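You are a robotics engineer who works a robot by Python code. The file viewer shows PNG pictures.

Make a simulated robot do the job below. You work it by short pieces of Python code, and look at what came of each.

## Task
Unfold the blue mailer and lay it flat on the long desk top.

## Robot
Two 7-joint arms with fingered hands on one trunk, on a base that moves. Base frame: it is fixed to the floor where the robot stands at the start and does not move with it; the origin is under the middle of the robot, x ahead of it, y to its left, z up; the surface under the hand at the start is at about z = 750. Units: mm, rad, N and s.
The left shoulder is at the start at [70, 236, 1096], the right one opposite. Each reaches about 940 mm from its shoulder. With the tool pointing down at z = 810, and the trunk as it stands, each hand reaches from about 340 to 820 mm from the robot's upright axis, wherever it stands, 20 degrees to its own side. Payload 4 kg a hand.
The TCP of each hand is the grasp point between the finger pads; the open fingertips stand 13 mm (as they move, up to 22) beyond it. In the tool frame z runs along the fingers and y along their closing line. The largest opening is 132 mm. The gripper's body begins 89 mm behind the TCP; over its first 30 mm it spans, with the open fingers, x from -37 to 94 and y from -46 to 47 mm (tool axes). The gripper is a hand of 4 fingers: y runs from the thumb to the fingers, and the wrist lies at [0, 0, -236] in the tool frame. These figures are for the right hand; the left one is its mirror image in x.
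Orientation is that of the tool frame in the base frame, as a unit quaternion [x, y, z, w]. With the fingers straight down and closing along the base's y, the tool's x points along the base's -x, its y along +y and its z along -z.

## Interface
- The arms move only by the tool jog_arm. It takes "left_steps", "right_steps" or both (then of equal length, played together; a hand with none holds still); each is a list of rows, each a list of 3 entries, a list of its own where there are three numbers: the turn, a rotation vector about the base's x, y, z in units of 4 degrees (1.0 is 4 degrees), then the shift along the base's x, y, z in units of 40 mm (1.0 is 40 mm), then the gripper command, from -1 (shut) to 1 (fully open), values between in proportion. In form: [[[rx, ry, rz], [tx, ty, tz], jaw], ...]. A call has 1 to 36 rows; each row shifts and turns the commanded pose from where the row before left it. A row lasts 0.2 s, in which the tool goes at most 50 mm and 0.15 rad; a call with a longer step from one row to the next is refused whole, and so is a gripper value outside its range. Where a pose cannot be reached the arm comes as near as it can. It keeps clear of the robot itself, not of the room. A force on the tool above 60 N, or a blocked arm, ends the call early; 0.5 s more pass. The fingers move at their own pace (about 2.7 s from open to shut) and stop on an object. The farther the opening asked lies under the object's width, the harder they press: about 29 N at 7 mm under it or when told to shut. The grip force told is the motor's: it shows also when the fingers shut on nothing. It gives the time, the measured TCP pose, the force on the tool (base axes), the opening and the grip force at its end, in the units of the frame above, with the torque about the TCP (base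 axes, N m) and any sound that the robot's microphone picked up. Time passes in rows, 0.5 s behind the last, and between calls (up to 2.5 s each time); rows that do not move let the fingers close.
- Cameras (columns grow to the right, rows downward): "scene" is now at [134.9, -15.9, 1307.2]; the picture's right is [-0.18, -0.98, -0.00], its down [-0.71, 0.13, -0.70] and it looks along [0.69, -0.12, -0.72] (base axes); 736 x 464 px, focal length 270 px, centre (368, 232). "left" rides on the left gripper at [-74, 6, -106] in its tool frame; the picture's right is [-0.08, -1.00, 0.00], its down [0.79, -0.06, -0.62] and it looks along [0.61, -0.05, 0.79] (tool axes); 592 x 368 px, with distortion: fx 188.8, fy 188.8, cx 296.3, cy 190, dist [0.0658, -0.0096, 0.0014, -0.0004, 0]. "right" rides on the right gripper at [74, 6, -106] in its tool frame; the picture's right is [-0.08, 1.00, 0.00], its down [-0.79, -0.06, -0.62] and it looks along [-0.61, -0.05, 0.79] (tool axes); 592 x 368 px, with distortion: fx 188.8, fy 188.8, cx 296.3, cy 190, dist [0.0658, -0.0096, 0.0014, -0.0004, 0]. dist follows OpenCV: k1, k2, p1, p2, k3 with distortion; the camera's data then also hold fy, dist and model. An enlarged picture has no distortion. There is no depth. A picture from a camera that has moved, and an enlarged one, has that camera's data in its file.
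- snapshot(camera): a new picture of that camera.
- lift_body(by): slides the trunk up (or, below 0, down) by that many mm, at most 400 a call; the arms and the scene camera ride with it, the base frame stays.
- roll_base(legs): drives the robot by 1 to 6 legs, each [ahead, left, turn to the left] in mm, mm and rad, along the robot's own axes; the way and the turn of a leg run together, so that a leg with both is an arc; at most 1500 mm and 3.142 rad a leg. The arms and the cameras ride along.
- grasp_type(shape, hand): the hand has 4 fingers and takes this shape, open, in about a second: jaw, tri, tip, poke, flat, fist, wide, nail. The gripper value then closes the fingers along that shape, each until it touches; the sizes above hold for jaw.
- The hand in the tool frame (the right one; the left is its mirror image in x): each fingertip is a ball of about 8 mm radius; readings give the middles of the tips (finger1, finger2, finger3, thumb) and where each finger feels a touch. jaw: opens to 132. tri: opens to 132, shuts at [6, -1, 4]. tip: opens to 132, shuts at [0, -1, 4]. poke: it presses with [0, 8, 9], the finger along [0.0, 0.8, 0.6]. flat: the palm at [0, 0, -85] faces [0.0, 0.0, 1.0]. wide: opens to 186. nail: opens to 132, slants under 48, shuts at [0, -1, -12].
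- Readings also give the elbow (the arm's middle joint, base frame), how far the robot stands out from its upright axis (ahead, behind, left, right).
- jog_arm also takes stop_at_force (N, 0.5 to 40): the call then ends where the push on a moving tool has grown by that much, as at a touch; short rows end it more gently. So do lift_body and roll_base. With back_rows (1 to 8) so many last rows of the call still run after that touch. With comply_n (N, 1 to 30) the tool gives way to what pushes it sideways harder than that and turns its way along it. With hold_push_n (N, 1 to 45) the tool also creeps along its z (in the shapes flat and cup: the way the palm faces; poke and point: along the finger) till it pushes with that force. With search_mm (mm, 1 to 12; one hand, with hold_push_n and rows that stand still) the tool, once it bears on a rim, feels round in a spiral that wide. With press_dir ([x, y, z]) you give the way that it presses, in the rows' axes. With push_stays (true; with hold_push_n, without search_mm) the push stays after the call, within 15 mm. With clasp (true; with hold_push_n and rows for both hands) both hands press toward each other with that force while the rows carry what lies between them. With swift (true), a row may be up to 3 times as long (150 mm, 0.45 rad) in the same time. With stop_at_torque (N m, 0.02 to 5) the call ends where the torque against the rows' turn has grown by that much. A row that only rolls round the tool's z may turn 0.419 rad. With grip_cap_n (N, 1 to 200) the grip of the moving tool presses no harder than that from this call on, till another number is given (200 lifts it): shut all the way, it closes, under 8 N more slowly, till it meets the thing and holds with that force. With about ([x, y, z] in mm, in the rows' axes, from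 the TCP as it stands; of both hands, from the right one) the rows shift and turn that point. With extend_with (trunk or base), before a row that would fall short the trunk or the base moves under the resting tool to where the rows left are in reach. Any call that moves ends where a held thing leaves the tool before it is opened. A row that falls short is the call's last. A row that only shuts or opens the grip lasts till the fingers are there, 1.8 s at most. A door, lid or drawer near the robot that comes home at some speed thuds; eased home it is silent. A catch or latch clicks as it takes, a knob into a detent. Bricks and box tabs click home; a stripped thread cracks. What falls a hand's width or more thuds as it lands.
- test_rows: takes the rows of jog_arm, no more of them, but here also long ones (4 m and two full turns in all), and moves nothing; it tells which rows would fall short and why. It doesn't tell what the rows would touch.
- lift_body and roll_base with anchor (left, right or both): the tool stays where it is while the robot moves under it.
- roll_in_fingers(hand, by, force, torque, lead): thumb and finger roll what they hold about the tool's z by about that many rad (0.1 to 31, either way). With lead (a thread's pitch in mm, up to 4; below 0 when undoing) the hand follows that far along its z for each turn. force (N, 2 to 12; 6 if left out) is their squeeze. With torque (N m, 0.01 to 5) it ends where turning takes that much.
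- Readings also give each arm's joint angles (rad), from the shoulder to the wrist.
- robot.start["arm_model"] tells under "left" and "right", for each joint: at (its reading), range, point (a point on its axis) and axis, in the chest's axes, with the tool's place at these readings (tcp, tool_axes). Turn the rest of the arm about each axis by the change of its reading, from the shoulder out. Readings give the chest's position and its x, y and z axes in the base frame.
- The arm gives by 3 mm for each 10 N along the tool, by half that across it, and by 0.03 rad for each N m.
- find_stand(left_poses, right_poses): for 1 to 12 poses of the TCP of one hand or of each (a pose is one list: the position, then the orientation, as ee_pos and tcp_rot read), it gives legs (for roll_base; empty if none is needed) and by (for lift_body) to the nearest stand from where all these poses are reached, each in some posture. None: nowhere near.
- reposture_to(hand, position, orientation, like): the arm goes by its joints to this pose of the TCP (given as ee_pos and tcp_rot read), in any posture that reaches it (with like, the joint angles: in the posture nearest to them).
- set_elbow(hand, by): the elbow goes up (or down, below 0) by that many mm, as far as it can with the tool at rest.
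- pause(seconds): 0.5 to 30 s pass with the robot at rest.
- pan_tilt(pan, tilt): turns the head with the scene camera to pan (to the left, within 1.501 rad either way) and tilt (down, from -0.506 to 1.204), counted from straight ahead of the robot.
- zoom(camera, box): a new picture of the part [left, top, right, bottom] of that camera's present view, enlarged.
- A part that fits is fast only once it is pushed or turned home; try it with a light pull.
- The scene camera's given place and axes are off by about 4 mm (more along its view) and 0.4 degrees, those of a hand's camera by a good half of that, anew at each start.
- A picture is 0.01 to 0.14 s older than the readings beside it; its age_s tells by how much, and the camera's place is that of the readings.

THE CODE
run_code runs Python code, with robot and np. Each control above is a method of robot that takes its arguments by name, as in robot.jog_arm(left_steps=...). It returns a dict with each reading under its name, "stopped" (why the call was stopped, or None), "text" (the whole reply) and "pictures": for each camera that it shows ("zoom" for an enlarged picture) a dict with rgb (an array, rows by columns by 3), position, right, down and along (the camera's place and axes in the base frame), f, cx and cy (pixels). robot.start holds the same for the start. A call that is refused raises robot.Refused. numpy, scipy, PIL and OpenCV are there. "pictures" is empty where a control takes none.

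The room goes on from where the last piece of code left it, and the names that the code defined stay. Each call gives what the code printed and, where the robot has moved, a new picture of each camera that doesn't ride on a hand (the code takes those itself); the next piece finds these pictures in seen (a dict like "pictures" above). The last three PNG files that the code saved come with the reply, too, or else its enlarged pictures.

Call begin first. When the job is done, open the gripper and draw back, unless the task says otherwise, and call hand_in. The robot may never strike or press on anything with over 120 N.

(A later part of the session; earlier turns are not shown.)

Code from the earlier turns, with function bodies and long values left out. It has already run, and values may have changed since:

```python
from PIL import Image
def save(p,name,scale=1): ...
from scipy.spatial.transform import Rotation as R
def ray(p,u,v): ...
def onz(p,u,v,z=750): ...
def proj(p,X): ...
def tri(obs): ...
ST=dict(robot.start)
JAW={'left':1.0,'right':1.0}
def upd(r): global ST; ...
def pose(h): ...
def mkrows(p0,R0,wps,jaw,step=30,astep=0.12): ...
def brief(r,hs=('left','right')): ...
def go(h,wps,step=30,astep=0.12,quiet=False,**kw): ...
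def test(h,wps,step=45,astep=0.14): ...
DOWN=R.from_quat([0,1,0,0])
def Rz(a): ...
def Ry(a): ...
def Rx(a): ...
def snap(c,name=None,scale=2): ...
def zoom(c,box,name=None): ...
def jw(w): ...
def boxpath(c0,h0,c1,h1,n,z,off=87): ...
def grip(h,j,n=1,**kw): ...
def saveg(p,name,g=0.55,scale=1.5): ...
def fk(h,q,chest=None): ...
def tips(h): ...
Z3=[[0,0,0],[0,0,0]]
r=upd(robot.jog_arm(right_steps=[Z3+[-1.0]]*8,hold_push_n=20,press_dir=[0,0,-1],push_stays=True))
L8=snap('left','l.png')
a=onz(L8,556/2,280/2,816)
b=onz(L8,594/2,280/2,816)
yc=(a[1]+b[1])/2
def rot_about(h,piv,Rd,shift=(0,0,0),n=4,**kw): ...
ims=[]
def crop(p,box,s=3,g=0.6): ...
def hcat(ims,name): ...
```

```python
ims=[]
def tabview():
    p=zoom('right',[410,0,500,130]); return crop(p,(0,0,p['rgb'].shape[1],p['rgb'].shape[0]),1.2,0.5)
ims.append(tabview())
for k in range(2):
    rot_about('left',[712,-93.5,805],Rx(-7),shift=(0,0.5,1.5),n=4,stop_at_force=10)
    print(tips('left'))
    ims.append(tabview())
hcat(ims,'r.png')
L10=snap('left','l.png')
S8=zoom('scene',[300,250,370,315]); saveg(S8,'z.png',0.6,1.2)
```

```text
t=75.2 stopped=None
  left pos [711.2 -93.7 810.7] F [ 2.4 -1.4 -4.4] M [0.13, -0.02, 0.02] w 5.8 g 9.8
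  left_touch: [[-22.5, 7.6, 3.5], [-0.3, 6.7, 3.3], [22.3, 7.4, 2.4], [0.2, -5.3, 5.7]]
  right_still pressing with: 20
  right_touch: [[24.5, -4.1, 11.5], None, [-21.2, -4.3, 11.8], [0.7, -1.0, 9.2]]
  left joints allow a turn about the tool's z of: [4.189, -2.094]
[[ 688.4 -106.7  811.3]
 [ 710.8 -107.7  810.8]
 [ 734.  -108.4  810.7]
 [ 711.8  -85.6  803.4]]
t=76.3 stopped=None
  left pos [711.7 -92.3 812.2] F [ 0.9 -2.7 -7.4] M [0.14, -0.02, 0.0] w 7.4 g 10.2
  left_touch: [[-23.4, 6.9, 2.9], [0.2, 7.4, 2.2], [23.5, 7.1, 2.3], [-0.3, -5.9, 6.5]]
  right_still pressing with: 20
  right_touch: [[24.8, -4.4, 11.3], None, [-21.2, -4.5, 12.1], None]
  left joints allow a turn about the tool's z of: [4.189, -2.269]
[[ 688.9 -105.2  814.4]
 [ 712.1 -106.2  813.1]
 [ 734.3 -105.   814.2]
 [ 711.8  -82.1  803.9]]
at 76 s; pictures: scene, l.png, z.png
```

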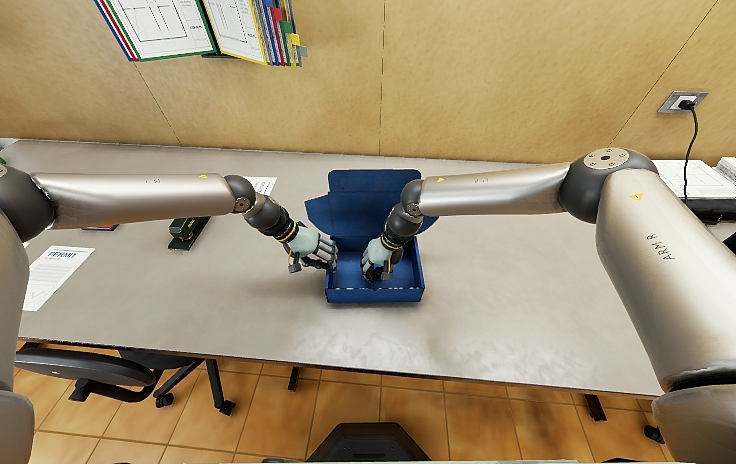

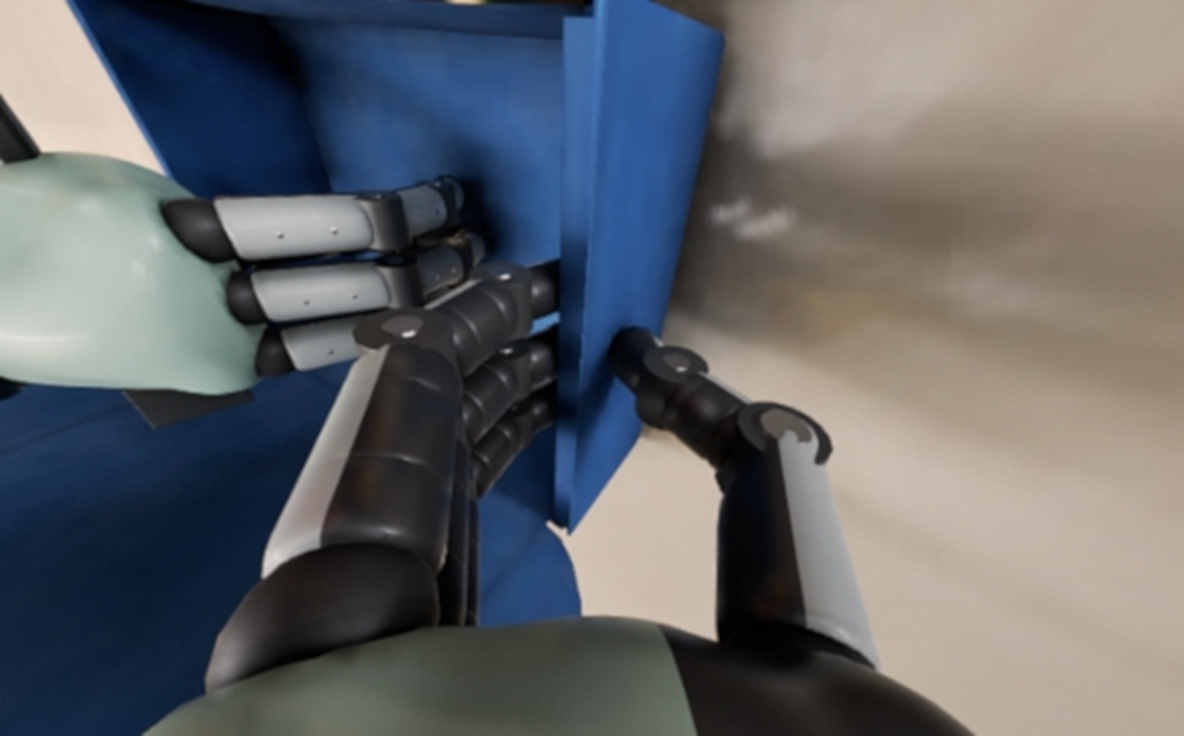

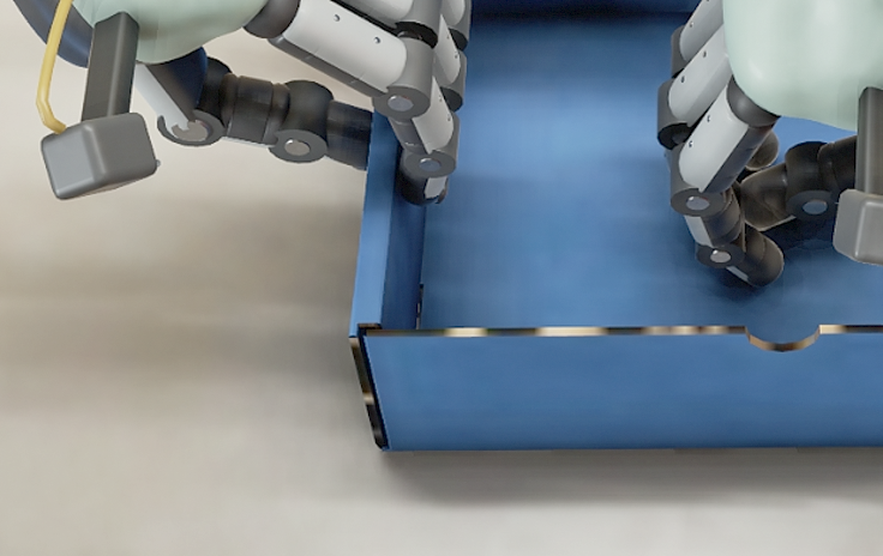

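View /workdir/runs/start0/r.png

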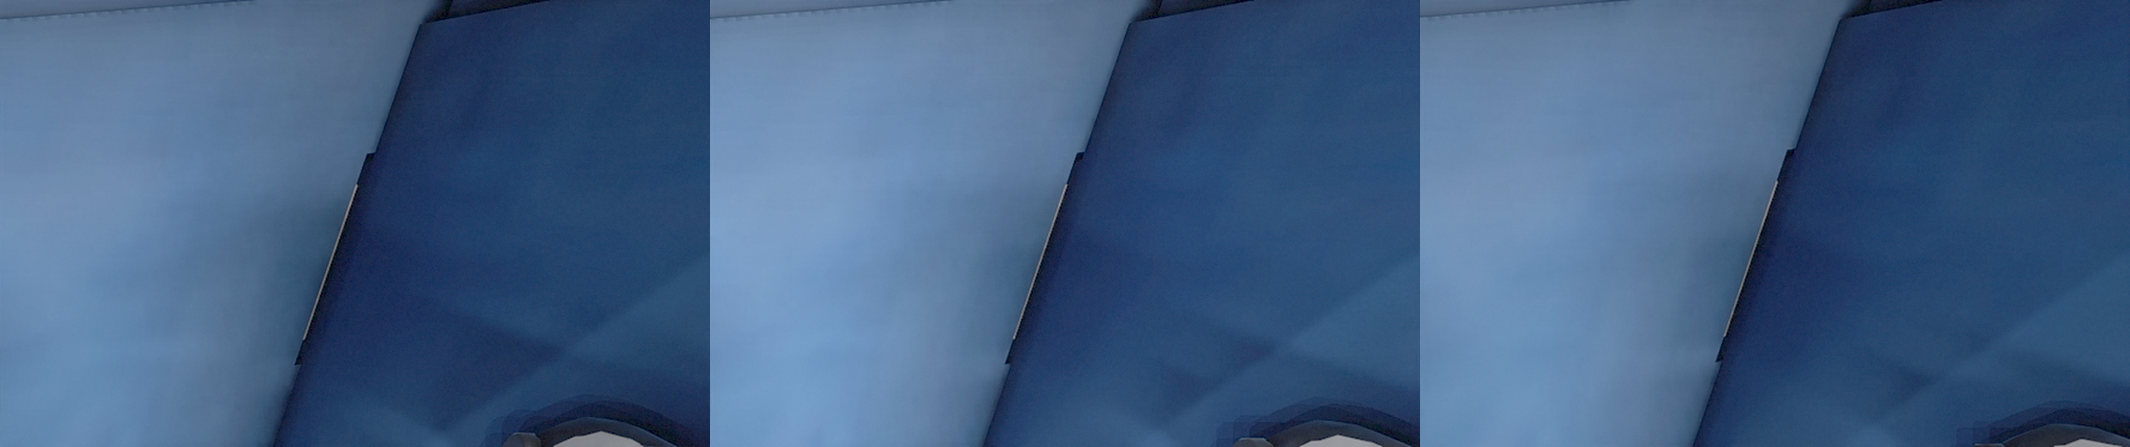

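```python
def rel(h,d,n=2,rot=(0,0,0),**kw):
    row=[[float(a)/4/n for a in rot],[float(a)/40/n for a in d],float(JAW[h])]
    r=upd(robot.jog_arm(**{h+'_steps':[row]*n},**kw)); return r
def line(r,h):
    print(h,np.array(r[h+'_ee_pos']),'F',np.array(r[h+'_contact_force']),'M',r[h+'_moment'],'w',r[h+'_gripper_width'],'st',(r['stopped'] or '')[:40],[ (k,r[k]) for k in r if 'sound' in k or 'heard' in k])
r=rel('left',[0,0,-2]); line(r,'left')
r=upd(robot.jog_arm(right_steps=[Z3+[-1.0]]*8,hold_push_n=32,press_dir=[0,0,-1],push_stays=True)); brief(r)
ims=[tabview()]
for k in range(5):
    r=rel('left',[0,1.5,0],stop_at_force=8); line(r,'left'); print('   R',r['right_contact_force'],r.get('left_touch'))
    if abs(r['left_contact_force'][1])>13: break
ims.append(tabview()); 
S8=zoom('scene',[300,250,370,315]); ims.append(crop(S8,(0,0,736,464),1,0.6)); hcat(ims,'r.png')
L10=snap('left','l.png'); print(r['text'])
```

```text
left [711.8 -92.3 812. ] F [-1.  -1.2 -5.2] M [0.16, -0.02, 0.03] w 7.3 st  []
t=78.8 stopped=None
  left pos [711.7 -92.4 812.2] F [ 0.9  0.1 -6. ] M [0.16, 0.0, 0.02] w 6.8 g 10.2
  right pos [ 711.3 -213.9  765.7] F [-3.7 -3.4 32.7] M [0.07, 0.17, 0.03] w 0.0 g 9.9
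  left_mean force: [0.13, -0.88, -6.59]
  left_touch: [[-22.7, 6.6, 3.3], [-1.1, 7.4, 1.8], [22.6, 7.2, 2.2], [-0.4, -6.9, 7.3]]
  right_mean force: [-2.98, -2.16, 30.95]
  right_still pressing with: 32
  right_touch: [[25.0, -3.8, 11.2], None, [-20.5, -3.7, 11.8], [1.6, -1.1, 8.8]]
  right joints allow a turn about the tool's z of: [2.094, -4.363]
left [711.7 -91.9 812.2] F [ 1.  -3.9 -4.6] M [0.18, 0.0, 0.01] w 6.2 st  []
   R [-3.8, -1.9, 32.4] [[-23.6, 7.1, 3.0], [0.2, 8.2, 1.6], [22.2, 6.9, 2.9], [-0.1, -7.5, 6.8]]
left [710.6 -90.9 813.1] F [ 0.8 -4.3 -5.6] M [0.16, 0.01, 0.0] w 6.1 st  []
   R [-3.4, -1.6, 33.4] [[-22.7, 7.9, 3.7], [-0.7, 7.9, 3.5], [23.1, 8.4, 2.3], [-0.3, -6.2, 6.4]]
left [710.6 -90.5 813. ] F [ 0.6 -6.5 -5.8] M [0.14, -0.02, 0.07] w 5.7 st  []
   R [-3.6, -0.2, 32.0] [[-22.3, 8.5, 3.5], [0.3, 8.3, 2.5], [23.6, 8.3, 3.3], [0.3, -6.4, 7.7]]
left [711.7 -91.3 811.6] F [ 0.9 -8.6 -5.1] M [0.16, -0.03, 0.01] w 5.5 st  []
   R [-3.7, -2.0, 31.7] [[-22.5, 8.0, 3.5], [-0.4, 9.1, 2.6], [22.8, 8.2, 3.4], [0.1, -4.9, 6.4]]
left [712.1 -89.4 812.1] F [ 1.5 -9.8 -7.7] M [0.09, 0.06, -0.03] w 5.4 st  []
   R [-3.0, -0.9, 32.8] [[-22.8, 8.7, 4.1], [0.1, 9.5, 2.9], [22.7, 8.9, 2.7], [0.1, -5.0, 7.2]]
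clock: 82.0
left_ee_pos: [712.1, -89.4, 812.1]
left_tcp_rot: [0.961, -0.002, -0.001, 0.276]
left_contact_force: [1.5, -9.8, -7.7]
left_moment: [0.09, 0.06, -0.03]
left_gripper_width: 5.4
left_gripper_force: 10.6
left_shape: jaw
left_fingertips: [[-23.4, 12.6, 7.4], [-0.2, 14.0, 6.2], [22.8, 13.5, 6.2], [0.0, -11.3, 2.8]]
left_touch: [[-22.8, 8.7, 4.1], [0.1, 9.5, 2.9], [22.7, 8.9, 2.7], [0.1, -5.0, 7.2]]
left_joint angles: [1.641, 0.682, -2.128, 1.597, -0.588, 0.37, 1.004]
left_elbow: [507.9, 232.4, 1218.9]
right_ee_pos: [712.4, -211.1, 765.0]
right_tcp_rot: [-0.002, 0.987, 0.16, 0.004]
right_contact_force: [-3.0, -0.9, 32.8]
right_still pressing with: 32
right_moment: [0.1, 0.18, 0.03]
right_gripper_width: 0.0
right_gripper_force: 10.3
right_shape: jaw
right_fingertips: [[23.2, -0.9, 3.3], [0.4, 9.3, 6.6], [-22.5, -1.3, 3.3], [0.4, -2.5, 1.1]]
right_touch: [[25.3, -4.3, 11.7], -, [-21.2, -3.1, 11.9], [1.3, 0.4, 7.8]]
right_joint angles: [1.569, 0.297, -2.087, 1.436, -0.756, 0.182, 1.19]
right_elbow: [556.6, -513.0, 1200.8]
left joints allow a turn about the tool's z of: [4.189, -2.269]
trunk travel left (down, up): [-698.0, 242.0]
robot x, y, heading: [152.5, -203.8, -0.001]
stands out: [615.0, 288.0, 518.0, 394.0]
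chest position: [153.6, -203.1, 1216.2]
chest axes: [[1.0, 0.0008, -0.0017], [-0.0008, 1.0, 0.0005], [0.0017, -0.0005, 1.0]]
head pan, tilt: [0.0, 0.852]
at 82 s; pictures: scene, l.png
```

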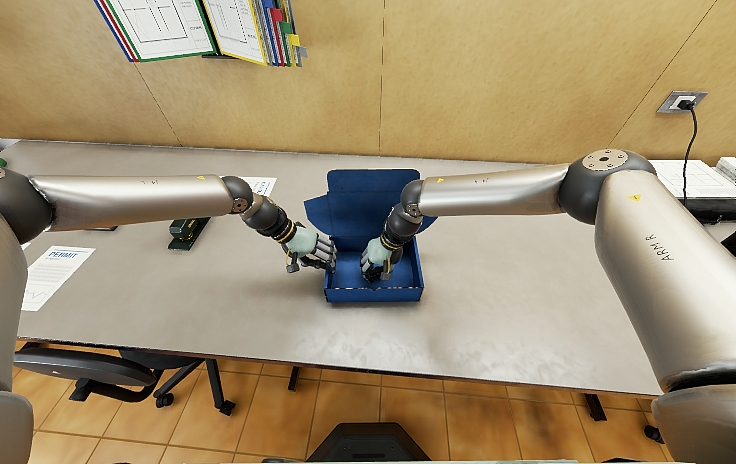

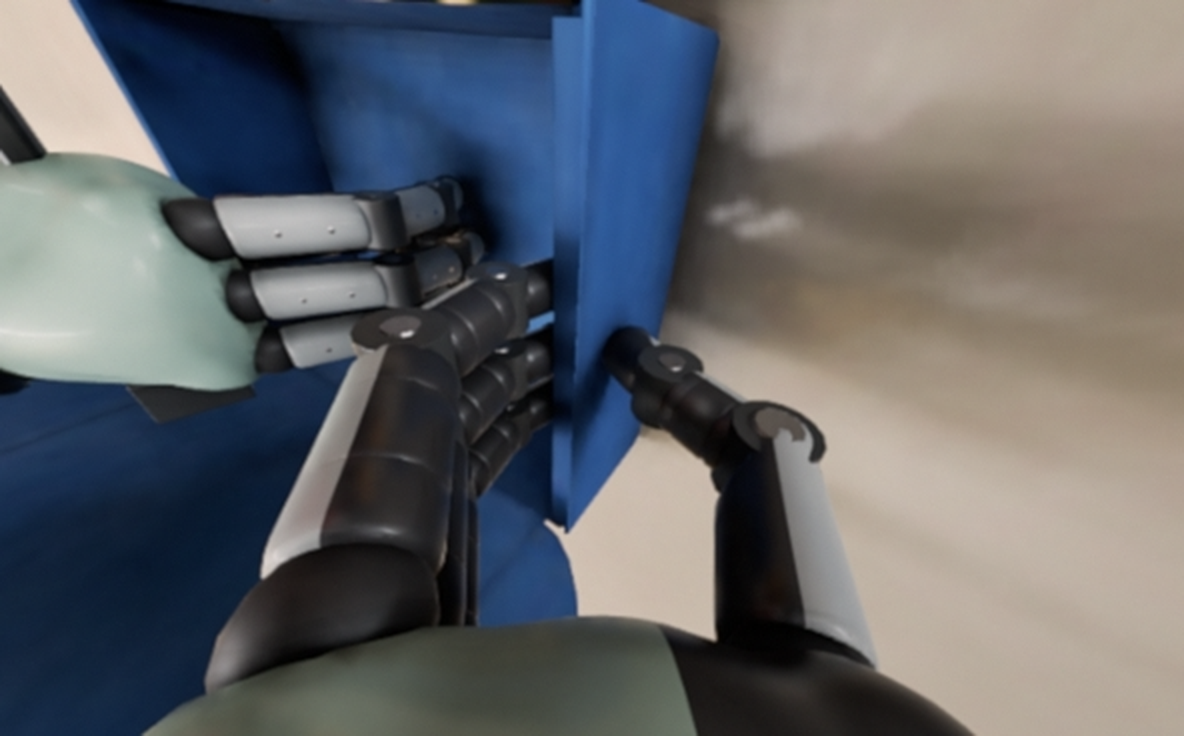

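View /workdir/runs/start0/r.png

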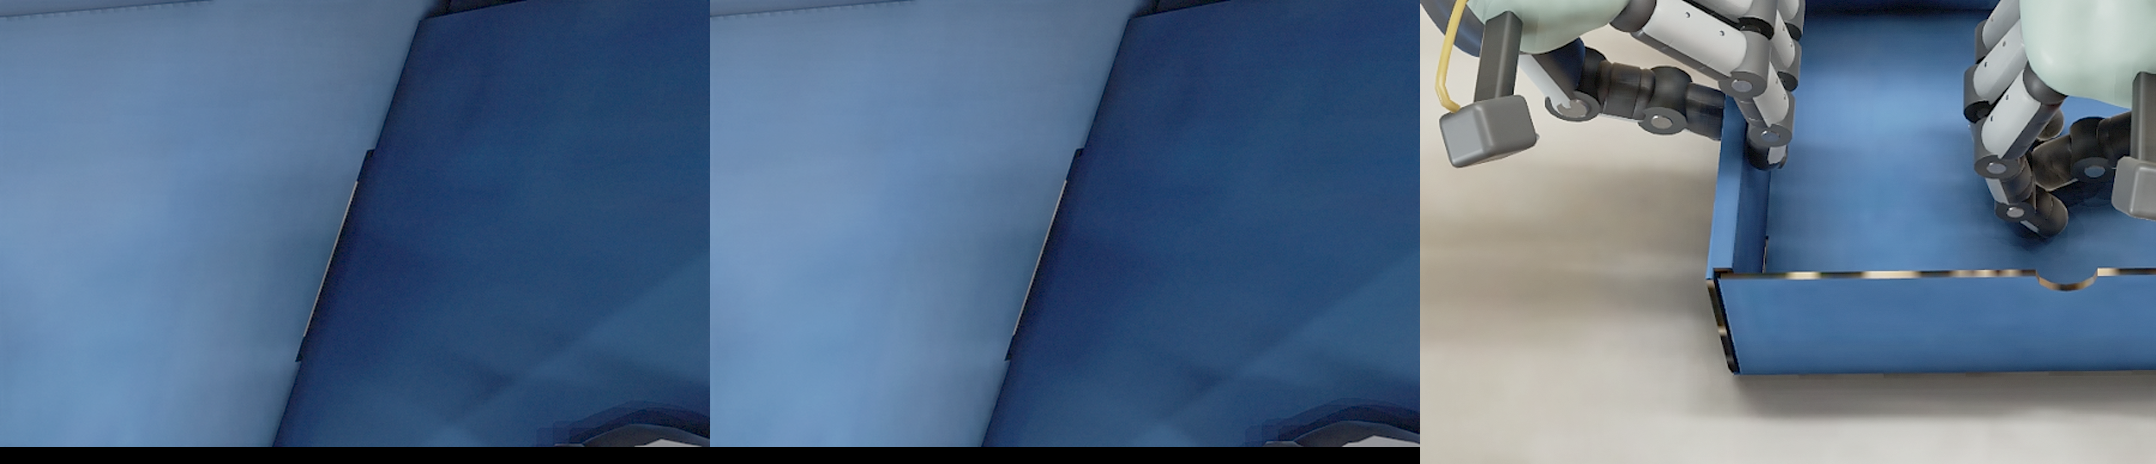

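```python
def tabview2():
    p=zoom('right',[420,30,485,125]); 
    return crop(p,(150,0,450,p['rgb'].shape[0]),2.2,0.5)
ims=[tabview2()]
r=rel('left',[0,-5,-3],n=3); line(r,'left')
ims.append(tabview2())
grip('left',jw(30),3)
ims.append(tabview2())
hcat(ims,'r.png')
a=zoom('left',[250,0,350,65]); saveg(a,'a.png',0.5,2)
```

```text
left [711.2 -89.8 812. ] F [-0.5 -3.7 -0.8] M [0.14, 0.04, 0.0] w 6.0 st  []
t=85.2 stopped=None
  left pos [711.5 -89.2 809.7] F [-0.5  0.3  0.3] M [0.02, 0.01, -0.01] w 30.7 g 0.0
  left_mean force: [0.05, -0.8, -0.14]
  right_mean force: [-2.53, -1.1, 31.79]
  right_still pressing with: 32
  right_touch: [[25.0, -3.7, 10.8], None, [-20.2, -3.6, 12.4], [1.8, 0.3, 9.5]]
  left joints allow a turn about the tool's z of: [4.189, -2.269]
at 85 s; pictures: scene, r.png, a.png
```

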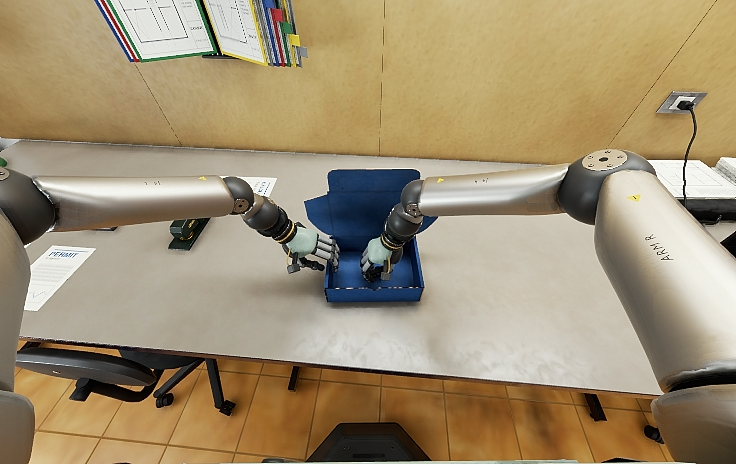

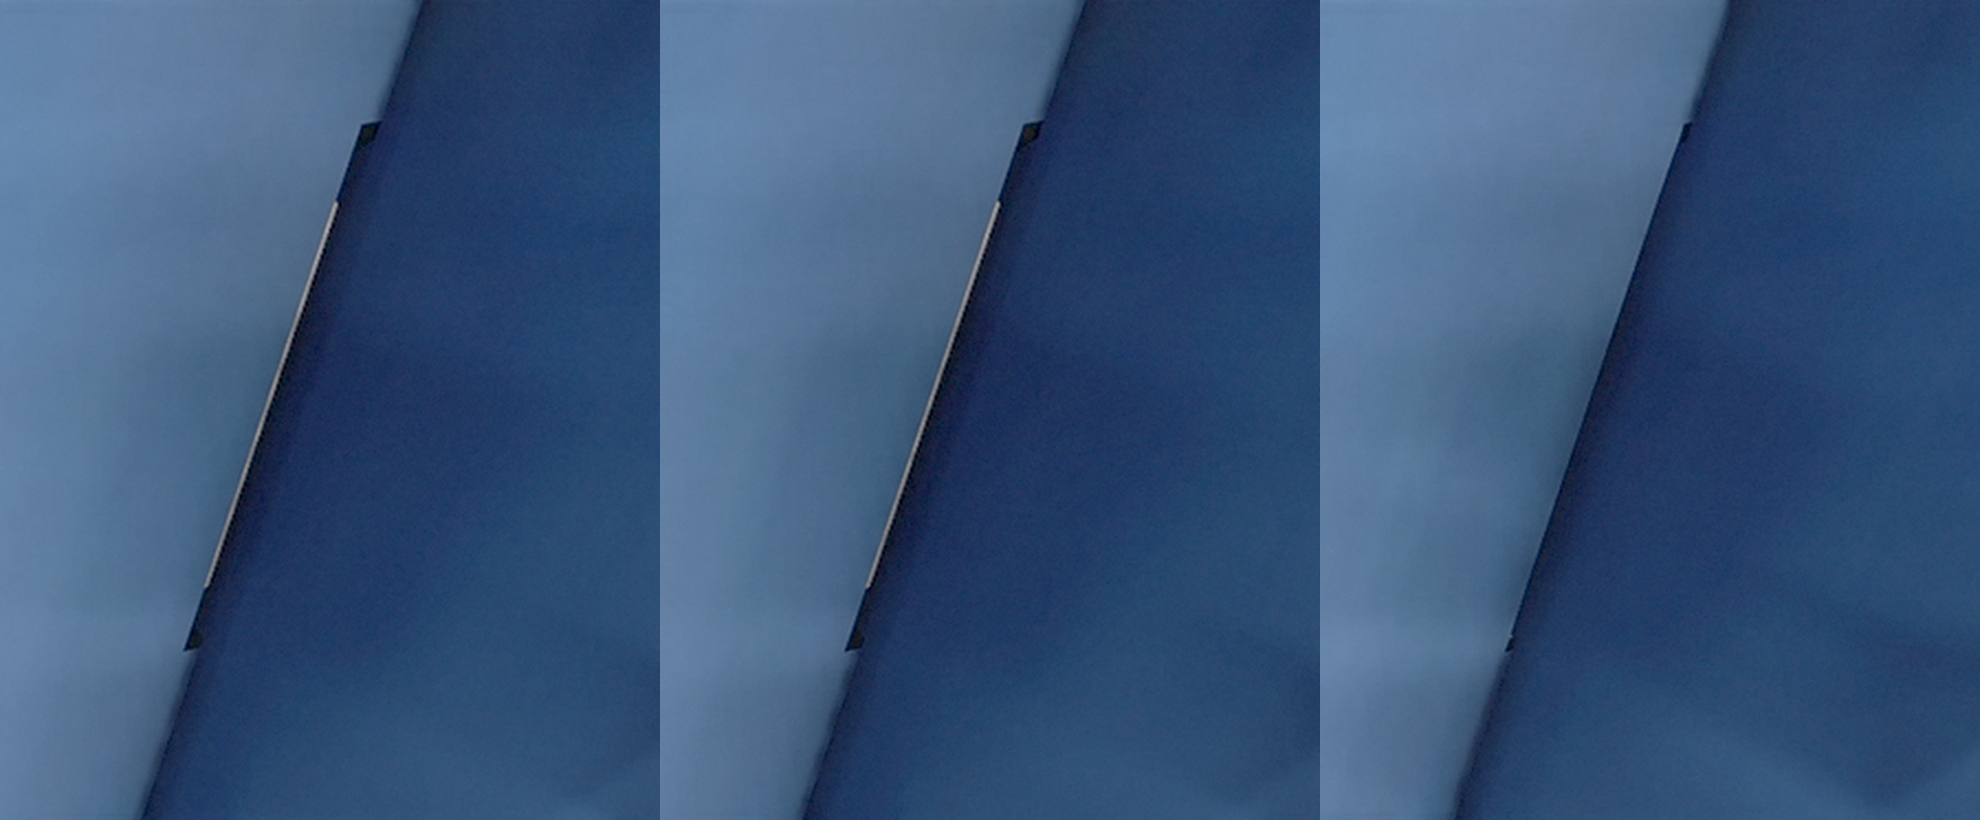

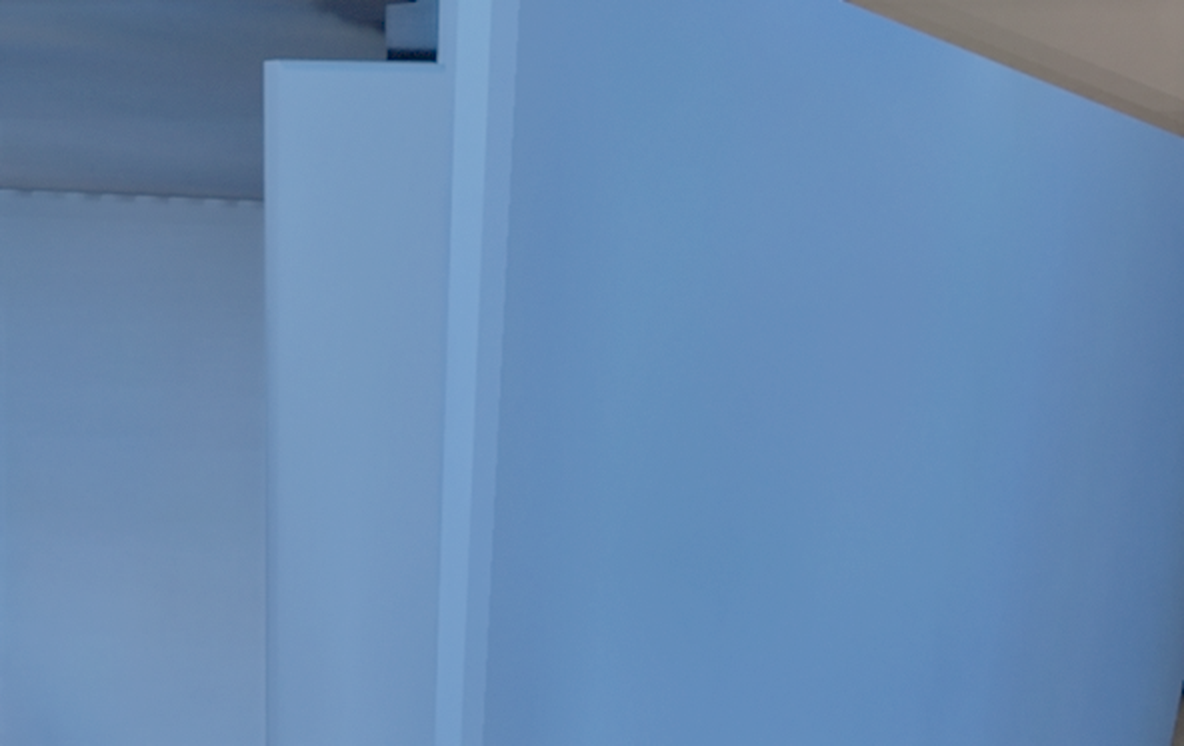

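```python
go('left',[([712,-94.5,812],Rx(-3)*Rz(180)*DOWN)],step=5,astep=0.08)
grip('left',-1,4,grip_cap_n=24); print(tips('left'))
ims=[tabview2()]
def touchw(h):
    p,Rr=pose(h); t=ST.get(h+'_touch') or []
    return [None if a is None else (p+Rr.apply(a)).round(1).tolist() for a in t]
for k in range(3):
    r=rot_about('left',[712,-90,808],Rx(-8),shift=(0,0.3,1.2),n=4,stop_at_force=12,quiet=True); line(r,'left'); print('   ',touchw('left'),r['right_contact_force'])
    ims.append(tabview2())
hcat([i.resize((i.width*2//3,i.height*2//3)) for i in ims],'r.png')
a=zoom('left',[250,0,350,65]); saveg(a,'a.png',0.5,1.5)
```

```text
t=87.1 stopped=None
  left pos [713.  -95.4 811.6] F [ 1.2 -0.6  0.7] M [0.01, 0.01, -0.02] w 30.7 g 0.1
  right_still pressing with: 32
  right_touch: [[25.2, -4.2, 10.5], None, [-20.7, -2.7, 11.7], [1.8, -0.2, 9.3]]
  left joints allow a turn about the tool's z of: [4.363, -1.92]
t=89.0 stopped=None
  left pos [712.9 -96.  811.8] F [ 0.6 -0.1 -0.8] M [-0.03, -0.04, -0.02] w 6.9 g 24.0
  left_mean force: [0.01, -0.23, 0.26]
  left_touch: [[-22.9, 3.8, 4.6], [-0.3, 3.3, 4.5], [22.9, 2.3, 3.7], [-0.2, -5.9, 2.6]]
  right_mean force: [-2.43, -0.14, 31.61]
  right_still pressing with: 32
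  right_touch: [[24.8, -4.0, 10.9], None, [-20.8, -2.0, 11.4], [1.7, 0.1, 9.6]]
  left joints allow a turn about the tool's z of: [4.363, -1.92]
[[ 689.5 -105.   806.7]
 [ 712.1 -104.7  807.5]
 [ 735.7 -105.1  807.2]
 [ 713.7  -82.9  808.2]]
left [712.4 -94.2 811.4] F [ 0.5  0.4 -4.5] M [0.05, 0.01, -0.02] w 6.9 st  []
    [[689.5, -98.8, 808.4], [712.4, -99.4, 808.2], [735.6, -99.1, 808.0], [712.7, -89.2, 806.8]] [-2.9, -1.1, 32.5]
left [711.7 -93.  812.1] F [-2.2  1.  -6.9] M [0.22, -0.01, 0.02] w 5.5 st  []
    [[688.6, -97.9, 810.3], [711.4, -98.5, 809.8], [734.8, -98.1, 809.1], [711.6, -89.7, 804.9]] [-1.4, -1.2, 30.9]
left [713.1 -92.  812.3] F [ 0.4  1.4 -9.3] M [0.32, 0.02, -0.01] w 5.6 st  []
    [[690.4, -98.2, 812.1], [713.7, -98.2, 811.5], [735.6, -98.3, 810.9], [712.3, -89.5, 804.3]] [-2.4, -0.2, 32.1]
at 93 s; pictures: scene, r.png, a.png
```

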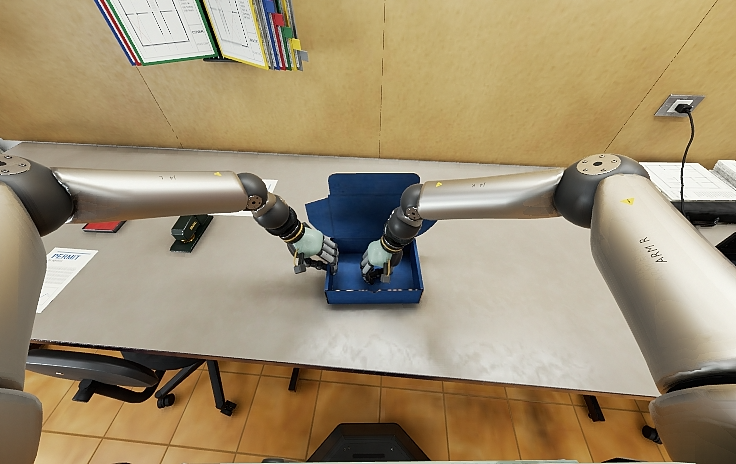

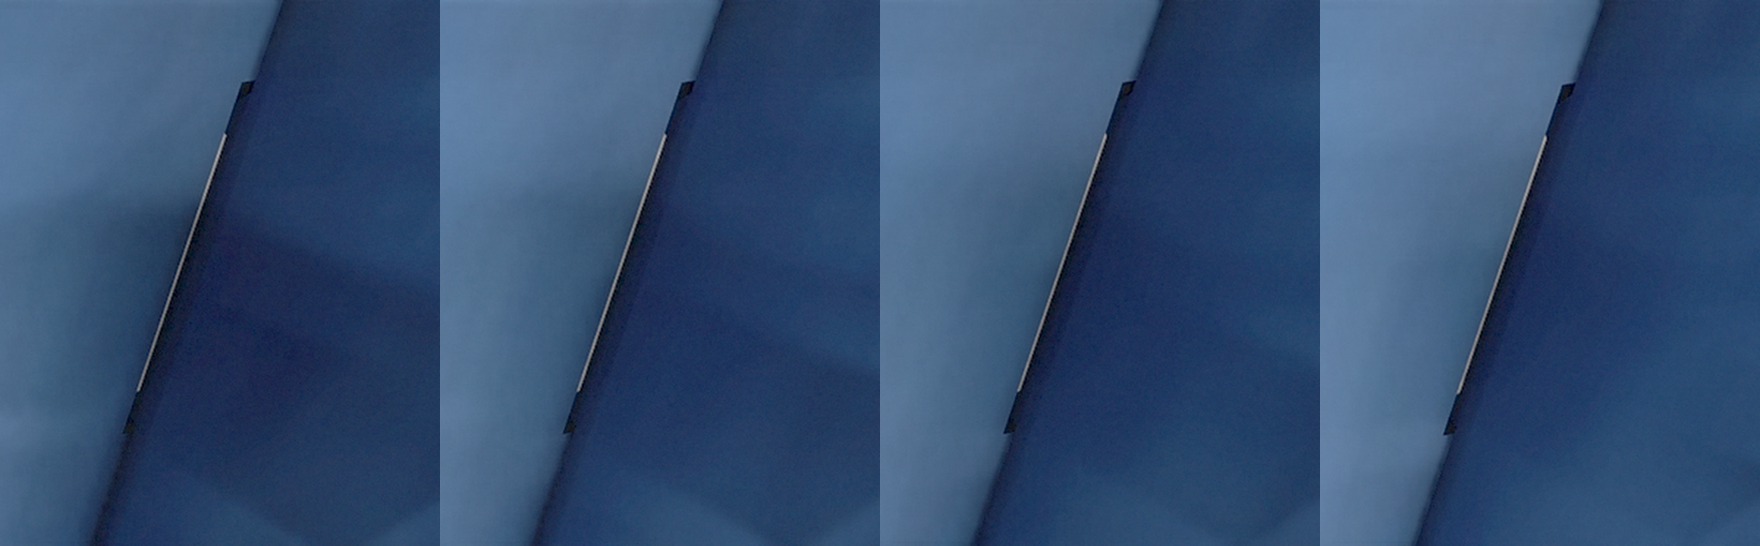

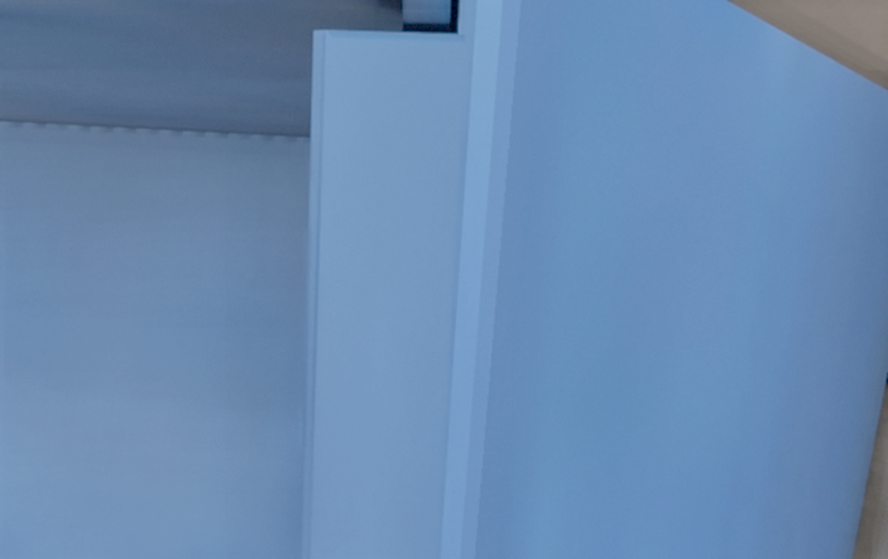

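```python
ims=[]
for k in range(4):
    r=rot_about('left',[712,-89.5,805],Rx(-6),shift=(0,0.3,0.6),n=3,stop_at_force=12,quiet=True); line(r,'left'); print('   ',touchw('left'),r['right_contact_force'],tips('left')[1])
    ims.append(tabview2())
    if r['stopped']: print(r['text']); break
hcat([i.resize((i.width*2//3,i.height*2//3)) for i in ims],'r.png')
a=zoom('left',[250,0,350,65]); saveg(a,'a.png',0.5,1.5)
S8=zoom('scene',[300,250,370,315]); saveg(S8,'z.png',0.6,1.2)
```

```text
left [712.7 -91.3 813.4] F [ -0.2  -0.4 -13.1] M [0.38, 0.01, -0.03] w 5.6 st  []
    [[690.0, -97.8, 814.3], [713.0, -98.2, 813.6], [735.7, -98.0, 814.5], [712.6, -88.3, 804.1]] [-3.8, -0.9, 32.1] [ 712.7 -103.3  813.4]
left [712.8 -91.6 811.4] F [  1.4  -3.5 -14.4] M [0.42, -0.03, 0.04] w 6.2 st  []
    [[689.5, -98.8, 813.0], [712.5, -98.8, 812.8], [736.1, -98.8, 813.6], [712.8, -89.4, 802.6]] [-3.1, 0.1, 32.6] [ 713.2 -104.9  814. ]
left [711.7 -90.8 812.3] F [  1.1  -3.3 -17.4] M [0.99, 0.08, 0.03] w 6.5 st  []
    [[688.6, -99.6, 819.5], [711.9, -100.0, 818.9], [735.1, -99.6, 818.3], [712.7, -90.0, 799.5]] [-3.6, -1.6, 32.7] [ 712.5 -105.   816.4]
left [713.9 -87.7 811.5] F [  0.3  -3.2 -16.9] M [1.62, 0.05, 0.13] w 7.3 st  []
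    [[690.9, -97.4, 823.3], [714.1, -97.7, 823.0], [736.8, -97.2, 822.2], [716.1, -87.4, 795.2]] [-2.3, 0.9, 32.7] [ 713.4 -103.   816.5]
at 97 s; pictures: scene, r.png, a.png, z.png
```

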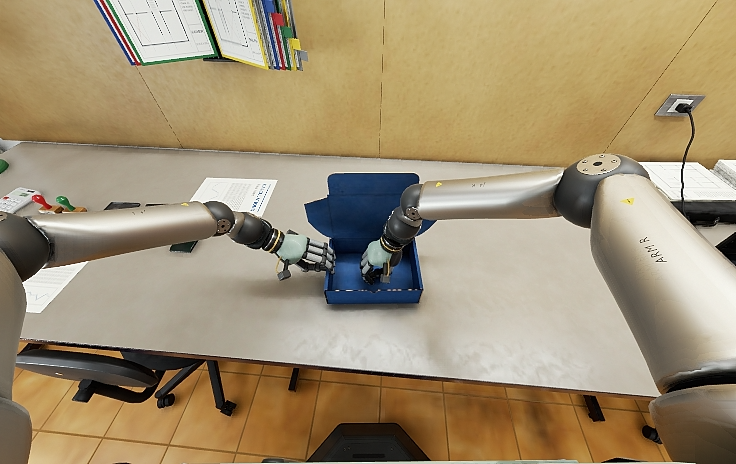

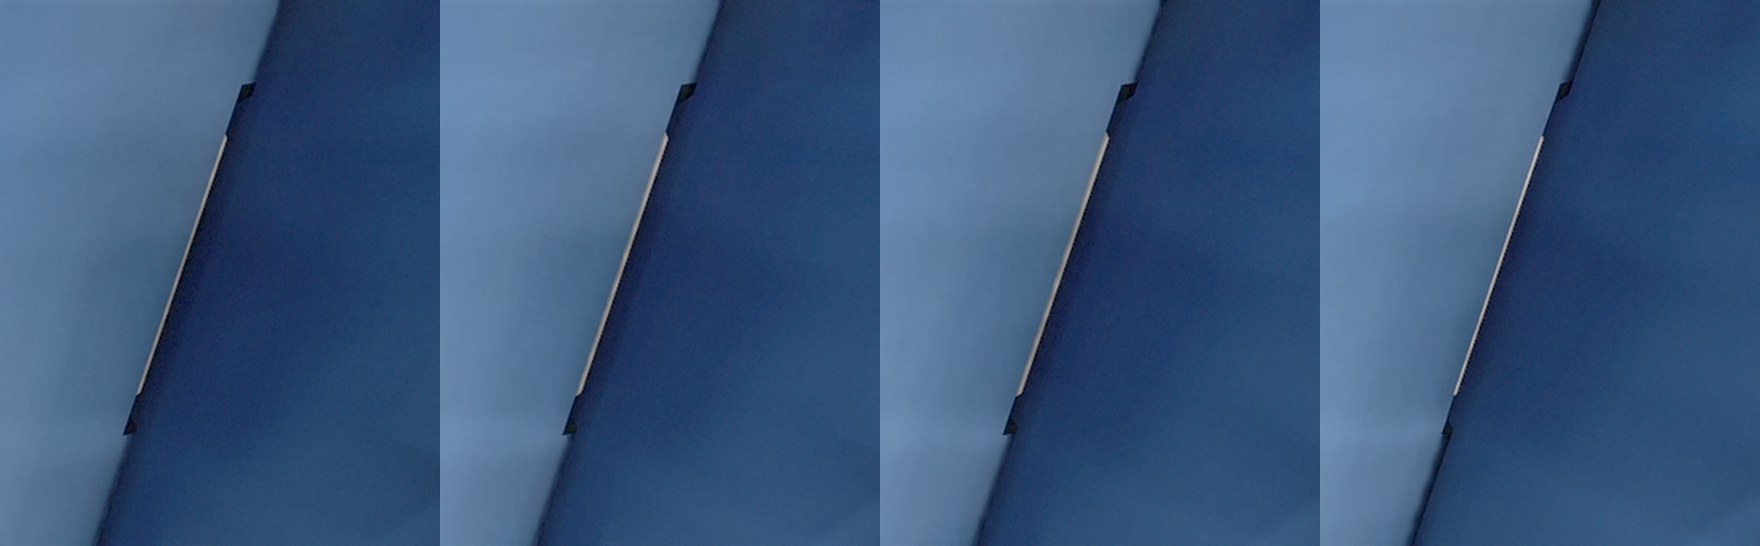

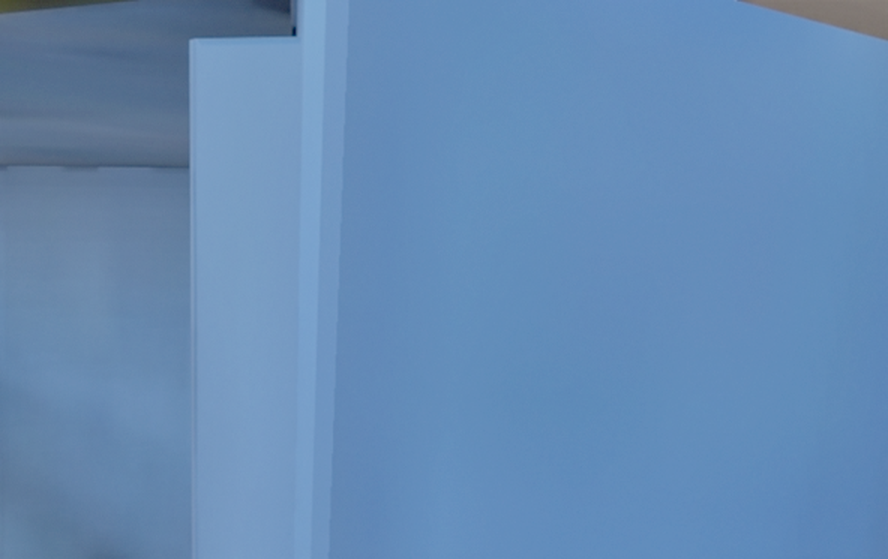

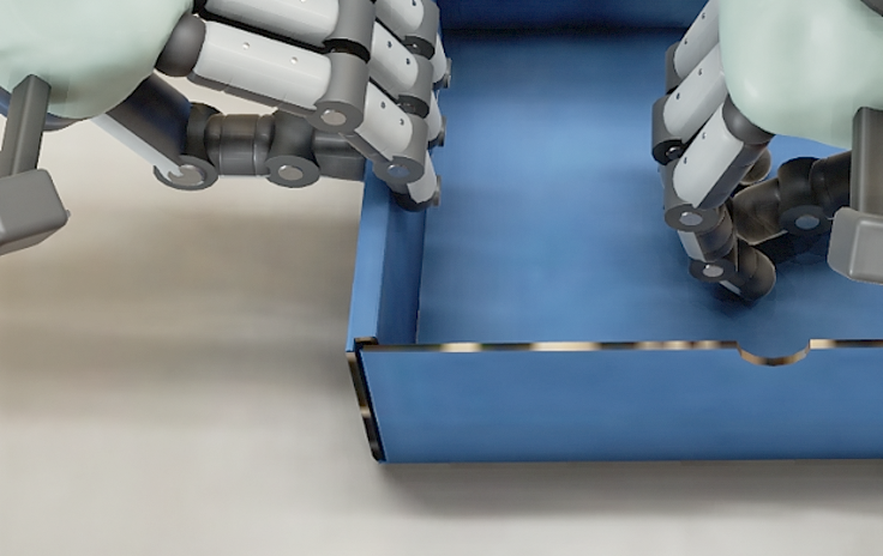

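```python
print(ST['left_touch'],ST['left_fingertips'],ST['left_tcp_rot'],ST['left_gripper_force'])
print('strip corner',tri([(a,190/1.5,40/1.5),(S8,378/1.2,338/1.2)]))
Rf=snap('right'); saveg(Rf,'r.png',0.6,2)
Lf=snap('left'); saveg(Lf,'l.png',0.7,2)
b=zoom('scene',[318,280,342,304]); saveg(b,'z.png',0.6,1.2)
```

```text
[[-22.9, 15.4, -0.7], [0.3, 15.2, -0.3], [23.0, 14.2, -0.2], [2.2, -12.3, 10.7]] [[-23.0, 13.7, 7.9], [-0.4, 14.0, 8.0], [23.1, 13.7, 8.3], [0.0, -11.4, 0.7]] [0.914, -0.002, 0.0, 0.405] 24.1
strip corner (array([627.7, -99.4, 820.7]), [3.5, 3.5])
at 97 s; pictures: r.png, l.png, z.png
```

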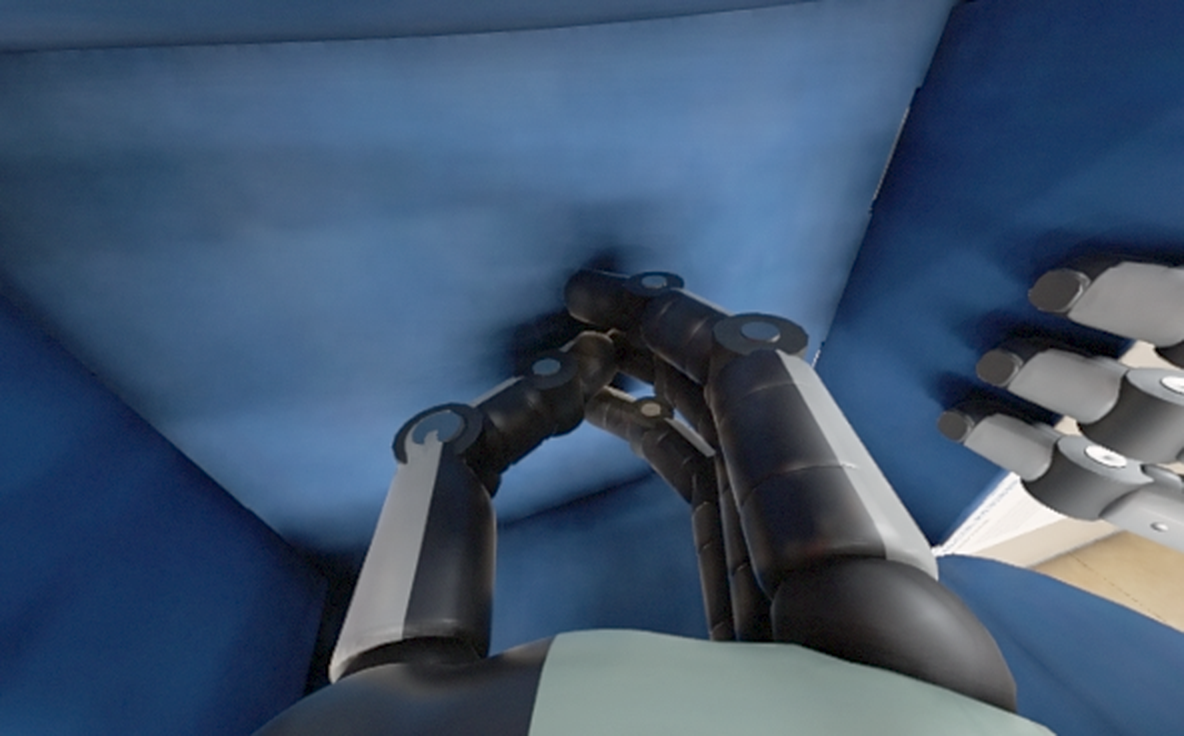

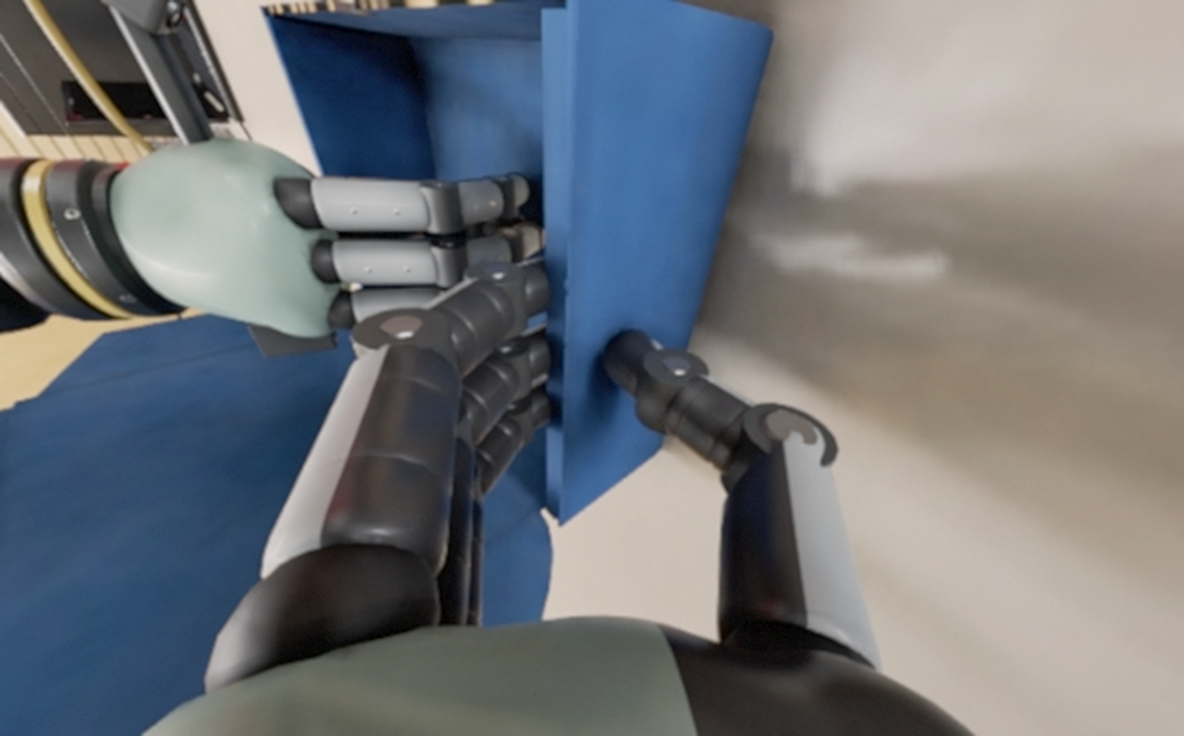

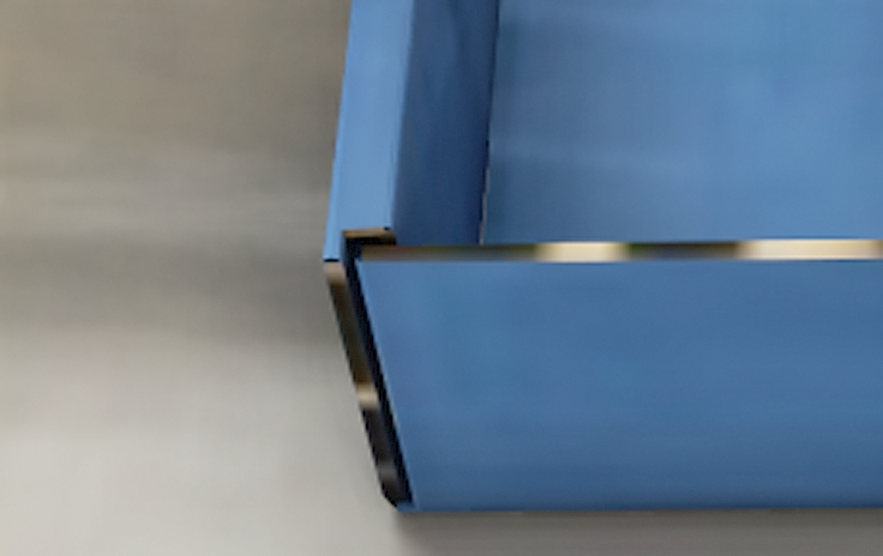

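```python
ims=[]
for k in range(3):
    r=rot_about('left',[712,-90,805],Rx(-2.5),shift=(0,0.8,0.6),n=2,stop_at_force=10,quiet=True); line(r,'left'); print('   ',touchw('left'),r['right_contact_force'],tips('left')[1])
    ims.append(tabview2())
    ex=[ln for ln in r['text'].split('\n') if ln.split(':')[0] not in r]; print(ex,[k for k in r if k not in robot.start])
    if r['stopped'] or abs(r['left_moment'][0])>2.3 or abs(r['left_moment'][0])<0.8: break
hcat([i.resize((i.width*2//3,i.height*2//3)) for i in ims],'r.png')
b=zoom('scene',[312,270,352,310]); saveg(b,'z.png',0.6,1.2)
```

```text
left [714.  -87.4 811.9] F [  0.5  -5.9 -17.6] M [1.8, -0.06, 0.1] w 7.9 st  []
    [[690.7, -96.4, 823.3], [713.8, -97.0, 823.0], [736.9, -97.0, 823.6], [716.1, -87.6, 794.5]] [-2.9, 0.4, 32.5] [ 713.6 -102.7  817.7]
[] ['left_touch', 'right_still pressing with', 'right_touch', "left joints allow a turn about the tool's z of"]
left [714.7 -87.7 813.6] F [  0.7  -6.9 -17.3] M [1.82, 0.08, 0.16] w 8.3 st  []
    [[692.0, -98.2, 824.2], [715.0, -97.8, 824.7], [738.1, -97.3, 826.3], [717.9, -89.2, 795.5]] [-2.6, 2.1, 32.0] [ 714.1 -103.7  821.4]
[] ['left_touch', 'right_still pressing with', 'right_touch', "left joints allow a turn about the tool's z of"]
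left [713.4 -86.2 814.5] F [  0.3  -6.2 -17.9] M [1.7, -0.02, 0.18] w 8.4 st  []
    [[691.1, -97.8, 823.9], [713.1, -96.7, 824.8], [736.0, -97.1, 824.1], [716.4, -87.6, 795.4]] [-3.2, 1.6, 32.4] [ 712.9 -101.8  823. ]
[] ['left_touch', 'right_still pressing with', 'right_touch', "left joints allow a turn about the tool's z of"]
at 99 s; pictures: scene, r.png, z.png
```

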